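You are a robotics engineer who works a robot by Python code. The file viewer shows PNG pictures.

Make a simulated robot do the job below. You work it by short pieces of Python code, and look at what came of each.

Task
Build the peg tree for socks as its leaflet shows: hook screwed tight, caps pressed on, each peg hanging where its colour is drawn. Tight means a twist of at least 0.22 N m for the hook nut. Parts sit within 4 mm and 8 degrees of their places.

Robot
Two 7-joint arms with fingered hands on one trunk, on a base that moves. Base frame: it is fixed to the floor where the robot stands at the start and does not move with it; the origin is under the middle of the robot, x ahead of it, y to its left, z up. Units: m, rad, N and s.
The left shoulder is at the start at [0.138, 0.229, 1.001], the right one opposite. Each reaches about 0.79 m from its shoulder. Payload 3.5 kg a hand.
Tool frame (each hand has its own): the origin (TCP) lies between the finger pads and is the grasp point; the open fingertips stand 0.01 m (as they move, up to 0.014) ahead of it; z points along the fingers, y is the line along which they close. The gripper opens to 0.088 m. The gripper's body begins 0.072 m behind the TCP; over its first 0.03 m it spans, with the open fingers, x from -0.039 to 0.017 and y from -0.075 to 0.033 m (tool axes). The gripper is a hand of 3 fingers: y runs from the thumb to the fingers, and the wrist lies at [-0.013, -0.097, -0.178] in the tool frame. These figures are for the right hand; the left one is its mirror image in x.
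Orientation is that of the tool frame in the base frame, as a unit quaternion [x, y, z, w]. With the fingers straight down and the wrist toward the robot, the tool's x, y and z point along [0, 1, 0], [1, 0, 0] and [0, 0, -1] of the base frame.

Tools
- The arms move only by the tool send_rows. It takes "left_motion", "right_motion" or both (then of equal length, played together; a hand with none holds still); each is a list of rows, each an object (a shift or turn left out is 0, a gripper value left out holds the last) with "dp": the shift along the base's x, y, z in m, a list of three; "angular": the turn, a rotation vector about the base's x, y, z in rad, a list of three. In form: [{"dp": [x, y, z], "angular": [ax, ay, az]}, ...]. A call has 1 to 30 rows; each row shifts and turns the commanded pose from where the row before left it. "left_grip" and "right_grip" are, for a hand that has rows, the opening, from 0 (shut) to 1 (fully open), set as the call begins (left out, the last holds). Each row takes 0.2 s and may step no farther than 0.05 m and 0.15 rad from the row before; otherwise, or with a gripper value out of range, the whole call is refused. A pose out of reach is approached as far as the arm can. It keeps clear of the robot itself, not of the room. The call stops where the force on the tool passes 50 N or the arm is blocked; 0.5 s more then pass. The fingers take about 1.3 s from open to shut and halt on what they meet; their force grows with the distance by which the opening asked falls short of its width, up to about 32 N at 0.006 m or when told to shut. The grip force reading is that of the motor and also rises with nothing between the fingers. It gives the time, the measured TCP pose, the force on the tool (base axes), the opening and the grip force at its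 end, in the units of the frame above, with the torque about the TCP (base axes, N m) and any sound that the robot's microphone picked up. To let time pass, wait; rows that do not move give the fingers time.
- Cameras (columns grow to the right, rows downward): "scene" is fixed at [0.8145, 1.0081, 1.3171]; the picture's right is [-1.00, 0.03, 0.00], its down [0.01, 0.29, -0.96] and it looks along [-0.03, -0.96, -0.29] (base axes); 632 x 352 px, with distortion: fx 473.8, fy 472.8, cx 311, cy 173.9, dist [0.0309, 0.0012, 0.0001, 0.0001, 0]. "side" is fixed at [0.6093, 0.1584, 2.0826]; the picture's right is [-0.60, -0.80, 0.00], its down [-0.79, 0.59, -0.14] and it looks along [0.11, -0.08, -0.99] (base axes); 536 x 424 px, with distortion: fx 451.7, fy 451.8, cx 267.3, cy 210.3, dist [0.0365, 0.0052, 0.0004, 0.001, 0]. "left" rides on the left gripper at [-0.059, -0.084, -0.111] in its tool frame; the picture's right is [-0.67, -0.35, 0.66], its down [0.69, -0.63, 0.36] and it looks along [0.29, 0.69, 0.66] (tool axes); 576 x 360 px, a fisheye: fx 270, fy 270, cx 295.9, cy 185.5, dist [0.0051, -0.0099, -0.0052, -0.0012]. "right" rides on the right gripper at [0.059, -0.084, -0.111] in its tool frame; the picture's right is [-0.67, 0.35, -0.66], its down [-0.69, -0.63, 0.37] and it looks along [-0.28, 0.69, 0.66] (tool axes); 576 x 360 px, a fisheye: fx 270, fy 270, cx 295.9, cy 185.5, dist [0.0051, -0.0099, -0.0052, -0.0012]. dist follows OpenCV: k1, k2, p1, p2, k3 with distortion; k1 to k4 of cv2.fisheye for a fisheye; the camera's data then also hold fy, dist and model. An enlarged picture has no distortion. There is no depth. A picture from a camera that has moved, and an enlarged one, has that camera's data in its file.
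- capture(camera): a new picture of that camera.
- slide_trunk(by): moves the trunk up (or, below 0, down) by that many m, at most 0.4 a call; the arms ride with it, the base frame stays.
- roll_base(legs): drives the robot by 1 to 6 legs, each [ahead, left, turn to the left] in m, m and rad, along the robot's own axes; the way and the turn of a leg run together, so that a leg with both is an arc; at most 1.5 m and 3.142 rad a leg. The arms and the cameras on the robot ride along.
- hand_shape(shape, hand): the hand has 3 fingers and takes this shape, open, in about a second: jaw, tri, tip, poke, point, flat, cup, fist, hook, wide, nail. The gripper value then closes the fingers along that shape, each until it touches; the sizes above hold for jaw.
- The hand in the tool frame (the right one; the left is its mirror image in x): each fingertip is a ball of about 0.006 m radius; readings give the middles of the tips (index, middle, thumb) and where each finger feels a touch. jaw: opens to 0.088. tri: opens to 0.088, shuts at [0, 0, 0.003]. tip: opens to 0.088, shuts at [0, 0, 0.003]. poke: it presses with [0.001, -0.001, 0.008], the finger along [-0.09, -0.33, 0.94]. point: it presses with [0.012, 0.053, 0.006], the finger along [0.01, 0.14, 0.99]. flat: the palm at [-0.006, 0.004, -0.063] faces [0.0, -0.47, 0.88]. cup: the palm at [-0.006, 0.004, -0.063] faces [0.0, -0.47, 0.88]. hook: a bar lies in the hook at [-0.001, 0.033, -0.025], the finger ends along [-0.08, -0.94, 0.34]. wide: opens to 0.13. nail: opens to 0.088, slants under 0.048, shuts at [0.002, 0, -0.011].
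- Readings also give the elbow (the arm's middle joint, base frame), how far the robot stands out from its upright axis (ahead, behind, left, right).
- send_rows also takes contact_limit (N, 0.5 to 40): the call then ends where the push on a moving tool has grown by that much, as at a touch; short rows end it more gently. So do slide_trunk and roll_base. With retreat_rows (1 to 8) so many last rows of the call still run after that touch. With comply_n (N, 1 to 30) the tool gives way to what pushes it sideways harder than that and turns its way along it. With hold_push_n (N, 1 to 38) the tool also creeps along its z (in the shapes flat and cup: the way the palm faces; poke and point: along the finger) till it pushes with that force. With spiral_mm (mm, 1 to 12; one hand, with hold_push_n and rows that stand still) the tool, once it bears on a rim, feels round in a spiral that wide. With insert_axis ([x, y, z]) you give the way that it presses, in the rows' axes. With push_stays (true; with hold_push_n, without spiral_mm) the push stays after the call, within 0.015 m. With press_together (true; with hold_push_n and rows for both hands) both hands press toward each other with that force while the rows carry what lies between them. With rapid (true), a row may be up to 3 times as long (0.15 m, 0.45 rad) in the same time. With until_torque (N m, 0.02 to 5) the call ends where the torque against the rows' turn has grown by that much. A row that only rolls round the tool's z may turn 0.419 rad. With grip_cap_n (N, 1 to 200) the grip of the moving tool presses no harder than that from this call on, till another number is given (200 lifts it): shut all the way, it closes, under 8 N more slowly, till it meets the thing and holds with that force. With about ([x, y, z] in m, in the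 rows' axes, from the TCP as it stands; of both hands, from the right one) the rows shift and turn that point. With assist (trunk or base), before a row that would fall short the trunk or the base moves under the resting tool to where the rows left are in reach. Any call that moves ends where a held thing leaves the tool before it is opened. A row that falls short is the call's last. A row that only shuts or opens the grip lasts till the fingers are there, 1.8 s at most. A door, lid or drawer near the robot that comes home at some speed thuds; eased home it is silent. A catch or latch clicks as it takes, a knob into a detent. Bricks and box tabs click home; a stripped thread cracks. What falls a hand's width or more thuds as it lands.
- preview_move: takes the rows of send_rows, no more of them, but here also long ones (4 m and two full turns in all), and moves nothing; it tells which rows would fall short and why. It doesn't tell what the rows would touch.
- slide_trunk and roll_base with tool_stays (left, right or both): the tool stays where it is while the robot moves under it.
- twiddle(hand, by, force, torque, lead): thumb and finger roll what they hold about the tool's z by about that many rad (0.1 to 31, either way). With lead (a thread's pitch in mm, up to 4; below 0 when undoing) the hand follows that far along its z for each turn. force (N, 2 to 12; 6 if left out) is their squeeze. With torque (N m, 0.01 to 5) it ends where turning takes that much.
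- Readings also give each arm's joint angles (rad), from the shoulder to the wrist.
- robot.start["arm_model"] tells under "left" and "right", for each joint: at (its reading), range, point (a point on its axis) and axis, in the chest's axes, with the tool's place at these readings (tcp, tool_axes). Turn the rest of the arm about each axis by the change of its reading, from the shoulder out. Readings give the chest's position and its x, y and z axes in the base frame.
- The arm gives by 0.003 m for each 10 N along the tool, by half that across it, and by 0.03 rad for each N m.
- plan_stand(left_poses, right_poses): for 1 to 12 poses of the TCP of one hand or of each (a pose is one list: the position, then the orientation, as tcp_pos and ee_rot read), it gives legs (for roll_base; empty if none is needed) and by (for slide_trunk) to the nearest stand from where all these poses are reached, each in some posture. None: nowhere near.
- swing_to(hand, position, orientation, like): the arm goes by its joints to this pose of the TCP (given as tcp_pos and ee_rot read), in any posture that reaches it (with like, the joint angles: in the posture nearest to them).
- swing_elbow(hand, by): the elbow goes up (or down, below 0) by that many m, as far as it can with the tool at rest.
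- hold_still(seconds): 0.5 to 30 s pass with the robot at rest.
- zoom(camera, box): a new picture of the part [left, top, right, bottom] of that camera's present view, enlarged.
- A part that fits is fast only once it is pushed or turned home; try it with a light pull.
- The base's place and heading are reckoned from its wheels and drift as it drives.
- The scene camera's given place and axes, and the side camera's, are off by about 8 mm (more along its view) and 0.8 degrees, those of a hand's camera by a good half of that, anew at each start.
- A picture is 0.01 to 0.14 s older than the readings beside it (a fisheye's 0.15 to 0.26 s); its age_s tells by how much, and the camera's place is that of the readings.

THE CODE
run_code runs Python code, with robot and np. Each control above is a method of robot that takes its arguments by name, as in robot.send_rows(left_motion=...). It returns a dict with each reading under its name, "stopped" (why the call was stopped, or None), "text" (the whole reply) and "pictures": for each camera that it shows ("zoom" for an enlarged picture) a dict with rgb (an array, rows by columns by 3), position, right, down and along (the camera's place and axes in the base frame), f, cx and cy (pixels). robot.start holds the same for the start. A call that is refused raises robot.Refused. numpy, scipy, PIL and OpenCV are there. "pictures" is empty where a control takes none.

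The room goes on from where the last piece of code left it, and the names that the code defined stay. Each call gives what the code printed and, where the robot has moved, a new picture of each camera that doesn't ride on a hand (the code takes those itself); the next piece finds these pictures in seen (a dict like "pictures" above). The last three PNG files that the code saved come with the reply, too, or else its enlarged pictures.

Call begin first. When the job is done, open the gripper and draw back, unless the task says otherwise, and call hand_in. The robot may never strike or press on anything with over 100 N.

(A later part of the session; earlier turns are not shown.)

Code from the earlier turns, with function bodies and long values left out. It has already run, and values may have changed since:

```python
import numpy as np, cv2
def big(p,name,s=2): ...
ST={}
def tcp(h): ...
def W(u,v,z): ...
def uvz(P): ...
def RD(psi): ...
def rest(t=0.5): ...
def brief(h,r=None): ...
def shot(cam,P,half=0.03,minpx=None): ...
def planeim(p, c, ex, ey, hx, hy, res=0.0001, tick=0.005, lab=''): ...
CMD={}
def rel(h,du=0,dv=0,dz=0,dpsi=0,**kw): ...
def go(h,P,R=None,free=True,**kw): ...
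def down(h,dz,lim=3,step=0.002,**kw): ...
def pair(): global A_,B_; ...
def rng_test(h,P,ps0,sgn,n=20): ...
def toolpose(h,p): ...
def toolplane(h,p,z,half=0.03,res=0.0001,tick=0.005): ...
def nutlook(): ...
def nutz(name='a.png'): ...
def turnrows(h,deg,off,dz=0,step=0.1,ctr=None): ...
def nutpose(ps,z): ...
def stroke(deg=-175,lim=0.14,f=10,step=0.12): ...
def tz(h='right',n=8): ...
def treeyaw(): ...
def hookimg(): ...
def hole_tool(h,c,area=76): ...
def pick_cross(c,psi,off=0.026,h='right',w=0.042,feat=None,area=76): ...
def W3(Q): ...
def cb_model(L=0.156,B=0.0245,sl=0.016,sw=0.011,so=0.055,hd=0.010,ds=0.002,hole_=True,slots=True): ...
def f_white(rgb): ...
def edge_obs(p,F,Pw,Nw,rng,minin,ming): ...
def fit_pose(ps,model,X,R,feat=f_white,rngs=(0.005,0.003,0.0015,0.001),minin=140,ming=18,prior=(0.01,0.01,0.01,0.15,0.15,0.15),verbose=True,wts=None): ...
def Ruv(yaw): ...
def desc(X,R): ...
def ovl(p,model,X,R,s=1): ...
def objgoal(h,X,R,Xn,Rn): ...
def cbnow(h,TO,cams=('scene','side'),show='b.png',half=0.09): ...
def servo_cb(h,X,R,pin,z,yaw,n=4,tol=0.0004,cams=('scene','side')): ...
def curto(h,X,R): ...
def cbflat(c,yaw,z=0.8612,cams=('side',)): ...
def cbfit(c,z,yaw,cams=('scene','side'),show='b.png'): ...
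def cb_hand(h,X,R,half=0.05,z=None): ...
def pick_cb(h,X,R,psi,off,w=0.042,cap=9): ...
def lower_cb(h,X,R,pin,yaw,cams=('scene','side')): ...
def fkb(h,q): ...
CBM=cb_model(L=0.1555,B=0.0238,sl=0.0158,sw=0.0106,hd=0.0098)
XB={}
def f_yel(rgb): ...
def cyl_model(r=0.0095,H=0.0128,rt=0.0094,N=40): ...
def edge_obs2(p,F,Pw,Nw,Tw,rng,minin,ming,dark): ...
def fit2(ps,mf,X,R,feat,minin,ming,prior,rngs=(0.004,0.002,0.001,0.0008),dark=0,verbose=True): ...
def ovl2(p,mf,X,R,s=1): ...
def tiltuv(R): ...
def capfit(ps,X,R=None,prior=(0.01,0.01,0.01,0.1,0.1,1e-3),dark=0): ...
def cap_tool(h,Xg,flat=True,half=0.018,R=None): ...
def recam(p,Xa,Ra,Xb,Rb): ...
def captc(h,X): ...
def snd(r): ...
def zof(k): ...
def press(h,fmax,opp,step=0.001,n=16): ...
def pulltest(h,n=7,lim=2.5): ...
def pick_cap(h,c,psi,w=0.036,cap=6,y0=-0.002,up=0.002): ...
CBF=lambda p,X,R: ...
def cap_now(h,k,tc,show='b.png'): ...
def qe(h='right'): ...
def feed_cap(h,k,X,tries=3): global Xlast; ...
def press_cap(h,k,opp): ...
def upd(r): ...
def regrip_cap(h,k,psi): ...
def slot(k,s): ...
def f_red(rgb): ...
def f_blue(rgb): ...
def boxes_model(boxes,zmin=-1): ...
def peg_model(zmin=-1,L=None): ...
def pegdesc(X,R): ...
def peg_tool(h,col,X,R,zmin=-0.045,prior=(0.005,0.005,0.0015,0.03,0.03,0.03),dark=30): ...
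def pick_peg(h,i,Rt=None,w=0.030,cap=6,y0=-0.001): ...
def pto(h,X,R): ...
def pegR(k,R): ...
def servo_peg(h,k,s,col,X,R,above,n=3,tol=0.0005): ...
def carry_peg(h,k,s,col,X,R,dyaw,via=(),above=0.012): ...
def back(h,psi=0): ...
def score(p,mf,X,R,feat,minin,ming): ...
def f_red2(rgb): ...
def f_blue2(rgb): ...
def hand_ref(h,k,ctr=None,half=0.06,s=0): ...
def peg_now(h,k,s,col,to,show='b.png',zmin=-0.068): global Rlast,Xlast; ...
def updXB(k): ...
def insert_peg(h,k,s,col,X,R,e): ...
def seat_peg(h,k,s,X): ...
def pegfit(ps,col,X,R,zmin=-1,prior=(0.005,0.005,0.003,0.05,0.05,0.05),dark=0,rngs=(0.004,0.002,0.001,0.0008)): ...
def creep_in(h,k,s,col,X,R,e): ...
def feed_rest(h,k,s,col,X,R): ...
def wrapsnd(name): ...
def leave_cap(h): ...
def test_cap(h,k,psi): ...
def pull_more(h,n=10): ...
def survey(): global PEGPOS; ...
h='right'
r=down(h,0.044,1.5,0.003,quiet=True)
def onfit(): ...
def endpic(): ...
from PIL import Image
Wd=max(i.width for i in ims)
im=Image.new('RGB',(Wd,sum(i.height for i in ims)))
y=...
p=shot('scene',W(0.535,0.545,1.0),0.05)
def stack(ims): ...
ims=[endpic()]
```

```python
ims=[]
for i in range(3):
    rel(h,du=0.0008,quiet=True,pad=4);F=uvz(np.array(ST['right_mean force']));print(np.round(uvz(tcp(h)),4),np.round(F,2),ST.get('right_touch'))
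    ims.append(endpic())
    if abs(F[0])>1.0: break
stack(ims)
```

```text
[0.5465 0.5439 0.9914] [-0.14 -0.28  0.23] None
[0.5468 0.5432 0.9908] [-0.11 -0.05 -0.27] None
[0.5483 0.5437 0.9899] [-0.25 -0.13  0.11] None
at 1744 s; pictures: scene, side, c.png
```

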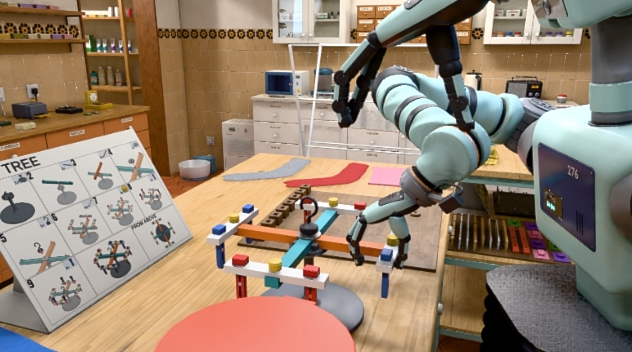

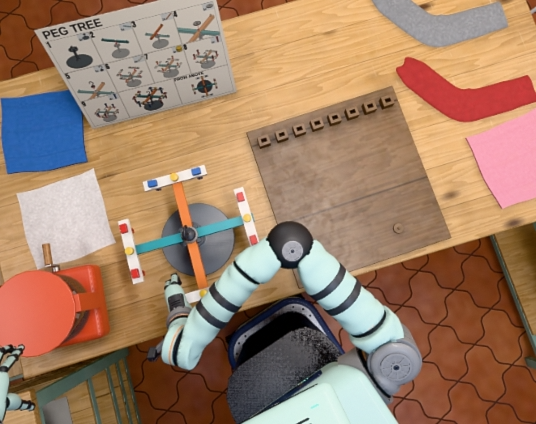

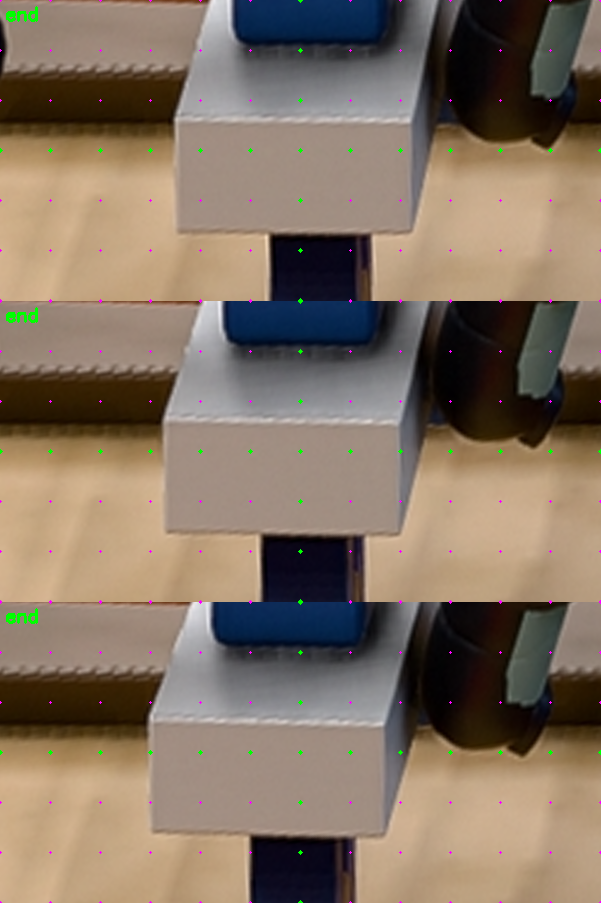

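```python
rel(h,du=-0.009,step=0.002,quiet=True,pad=1)
rel(h,dz=0.03,step=0.006,quiet=True);rel(h,dz=0.09,quiet=True)
go(h,W(0.60,0.35,1.12),RD(8),quiet=True);qe()
go(h,W(0.72,0.08,1.12),RD(30),quiet=True,grip=1.0);rest();brief(h);qe()
survey()
pair()
```

```text
q [ 1.96  1.11 -1.08  2.23  2.22 -2.17  2.4 ] elbow [0.563 0.046 1.262]
right uvz [0.7195 0.0791 1.1204] psi 30.00 tilt 0.46 F [ 0.2 -0.6  0.3] T [ 0.01 -0.01  0.03] w 0.0818 gf 0.1 stop: None
q [ 0.99  1.9  -0.47  1.84  2.29 -1.37  0.52] elbow [ 0.403 -0.127  1.228]
n [153, 178] med res mm 0.101 | TL c [0.6861 0.6222 0.994 ] yaw -2.32 pitch(+x up) -0.12 roll(+y up) -0.41
n [150, 196] med res mm 0.072 | TR c [0.6718 0.334  0.9944] yaw -1.90 pitch(+x up) -0.11 roll(+y up) -1.06
n [134, 193] med res mm 0.043 | OF c [0.8228 0.4704 0.994 ] yaw 87.53 pitch(+x up) -0.12 roll(+y up) -0.21
n [147, 198] med res mm 0.013 | ON c [0.5346 0.486  0.9943] yaw 87.34 pitch(+x up) -0.11 roll(+y up) 0.03
treeyaw [<PIL.Image.Image image mode=RGB size=301x301 at 0x7FA8E79B8910>, <PIL.Image.Image image mode=RGB size=301x301 at 0x7FA8E79BB070>, <PIL.Image.Image image mode=RGB size=301x301 at 0x7FA8E79B9270>]
TL 1 [0.741  0.6199 0.9939] [120, 56] top [0.7415 0.6207 1.0059] tip [0.7416 0.6203 0.9282] yaw -2.8 lean [-0.1  0.3]
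TL -1 [0.6311 0.6244 0.9941] [66, 75] top [0.6311 0.6243 1.0065] tip [0.631  0.6234 0.9288] yaw -3.6 lean [0.  0.6]
TR 1 [0.7268 0.3322 0.9943] [65, 67] top [0.7256 0.3329 1.0077] tip [0.7248 0.3369 0.9301] yaw -2.2 lean [ 0.6 -3. ]
TR -1 [0.6168 0.3358 0.9945] [127, 71] top [0.6172 0.3361 1.0063] tip [0.6176 0.3332 0.9287] yaw -1.2 lean [-0.3  2.1]
OF 1 [0.8252 0.5254 0.9939] [120, 36] top [0.8249 0.525  1.0059] tip [0.8233 0.5277 0.9283] yaw 85.9 lean [ 1.1 -2. ]
OF -1 [0.8204 0.4155 0.9941] [61, 58] top [0.8198 0.4156 1.006 ] tip [0.8191 0.4174 0.9283] yaw 87.5 lean [ 0.5 -1.3]
ON 1 [0.5372 0.5409 0.9942] [103, 52] top [0.5373 0.5403 1.0056] tip [0.5378 0.5355 0.928 ] yaw 88.1 lean [-0.4  3.6]
ON -1 [0.5321 0.431  0.9944] [51, 73] top [0.5327 0.4318 1.0064] tip [0.5306 0.4319 0.9287] yaw 86.7 lean [ 1.6 -0. ]
at 1775 s; pictures: scene, side, b.png, c.png
```

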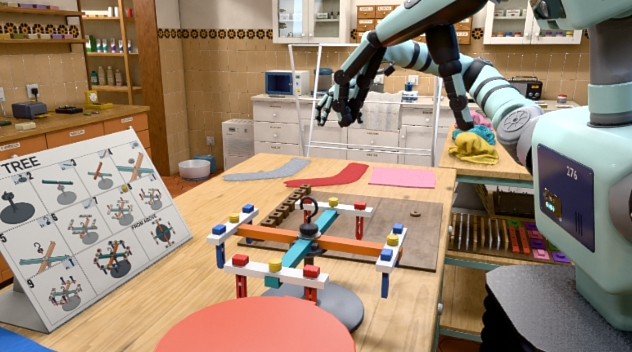

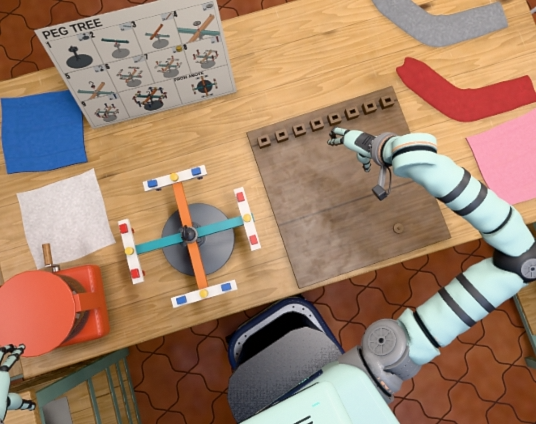

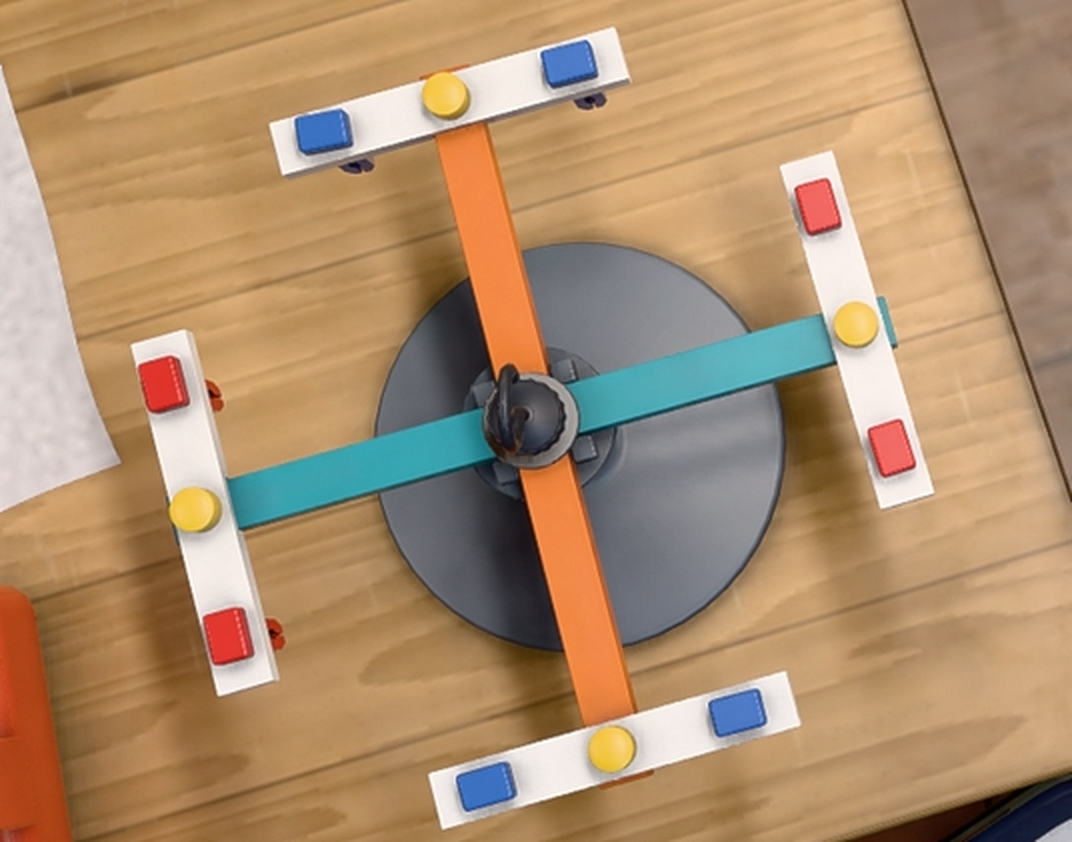

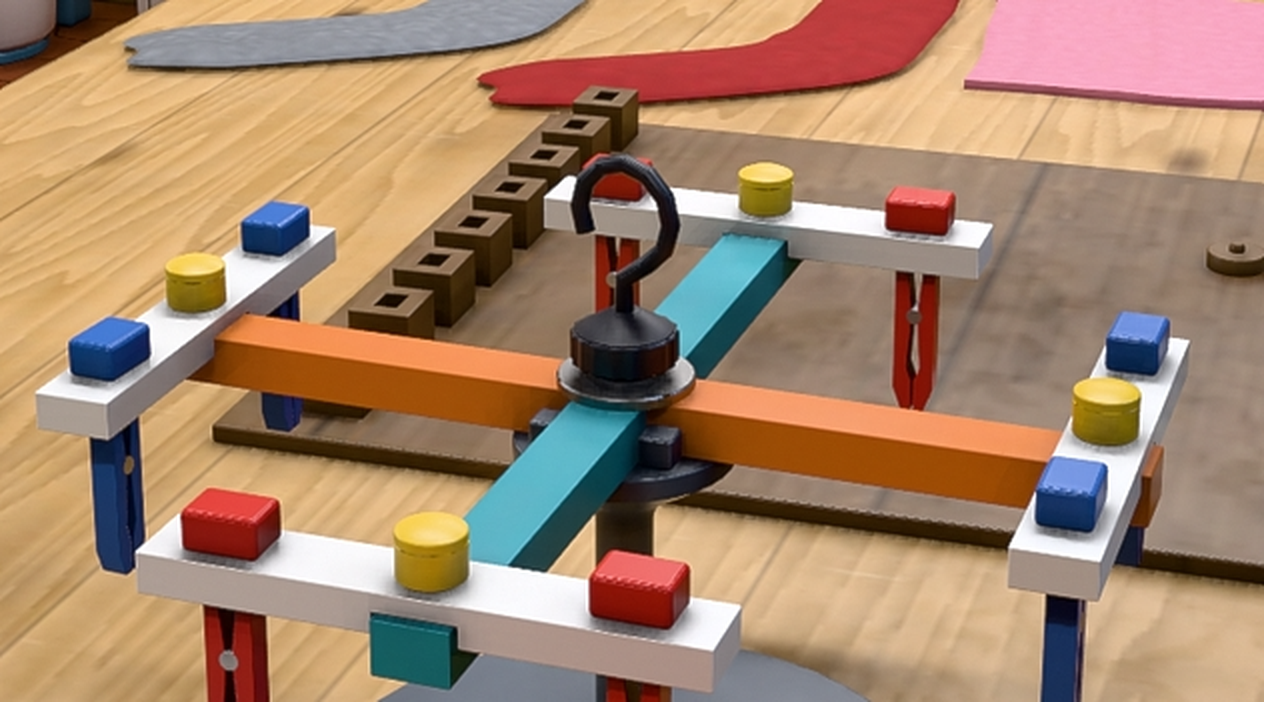

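```python
z1=robot.zoom(camera='side',box=[110,50,235,125])['pictures']['zoom']
big(z1,'b.png')
z2=robot.zoom(camera='scene',box=[30,190,195,320])['pictures']['zoom']
big(z2,'c.png')
rest(1.0);brief(h);brief('left')
```

```text
right uvz [0.7195 0.0792 1.1204] psi 30.00 tilt 0.46 F [0.  0.6 0. ] T [ 0.   -0.01  0.01] w 0.0818 gf 0.1 stop: None
left uvz [0.5005 0.7908 1.2496] psi 0.00 tilt 0.26 F [-0.5 -0.9  0. ] T [-0.01 -0.03  0.03] w 0.0863 gf 0.0 stop: None
at 1780 s; pictures: scene, side, b.png, c.png
```

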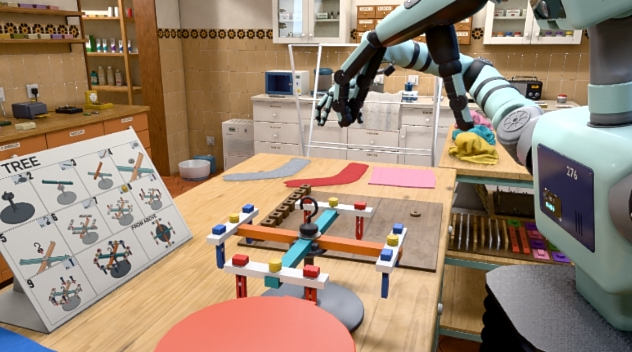

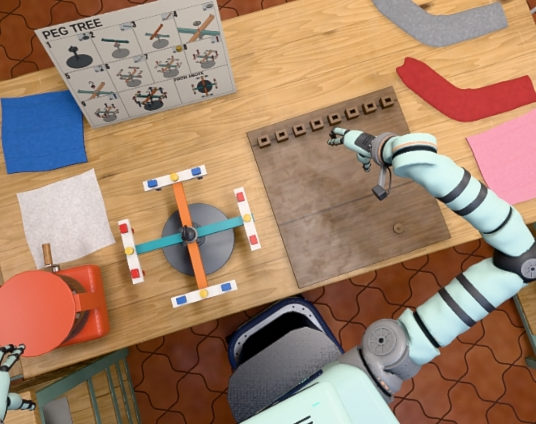

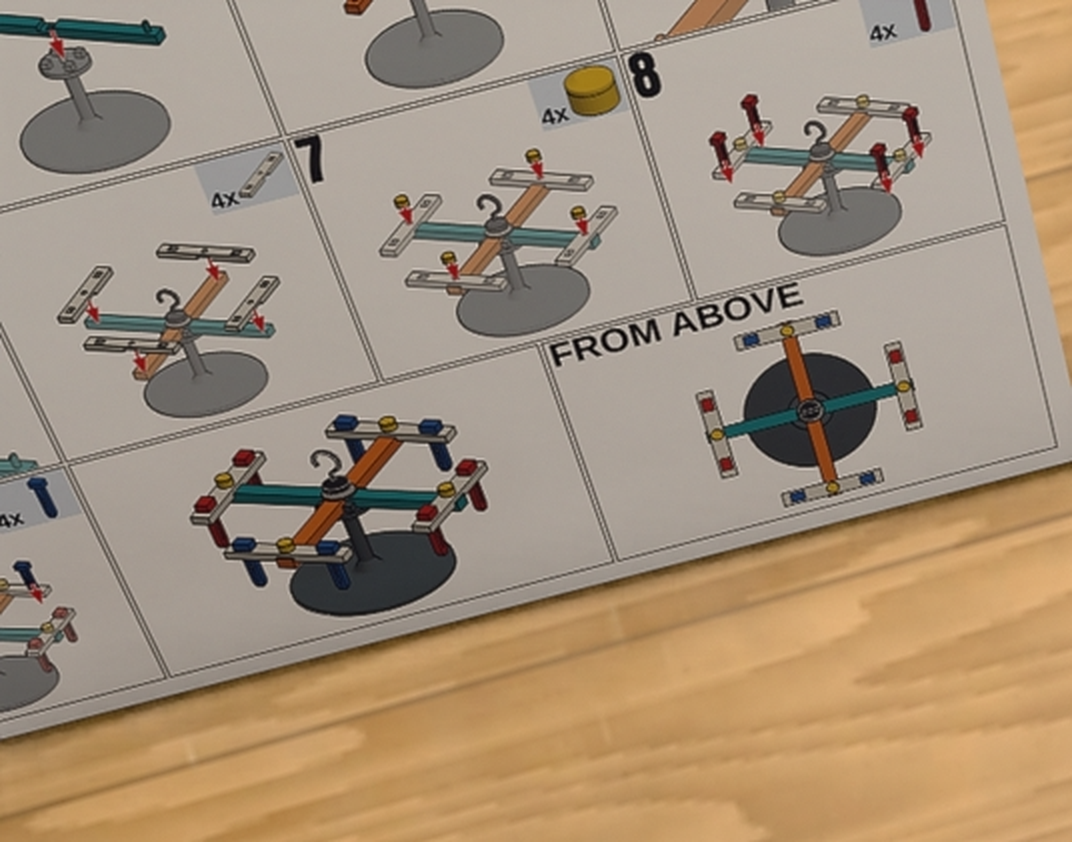

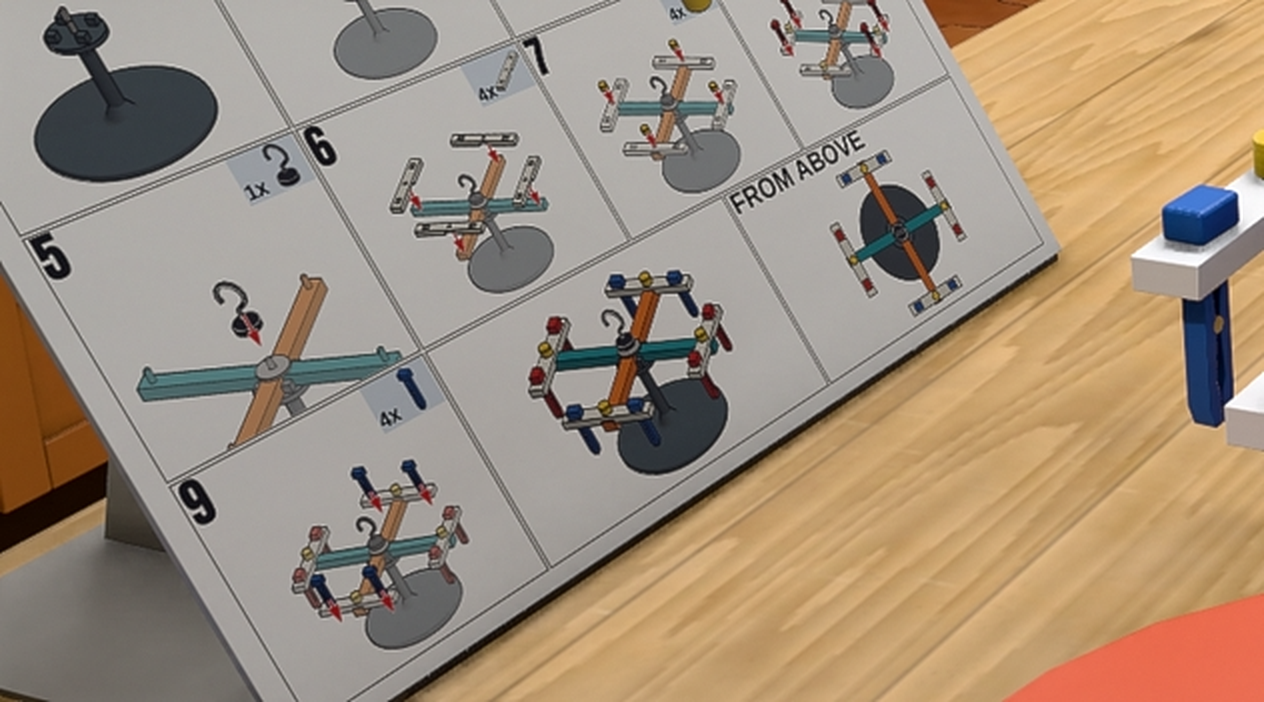

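Request:
hand_in()

```text
Handed in.
```

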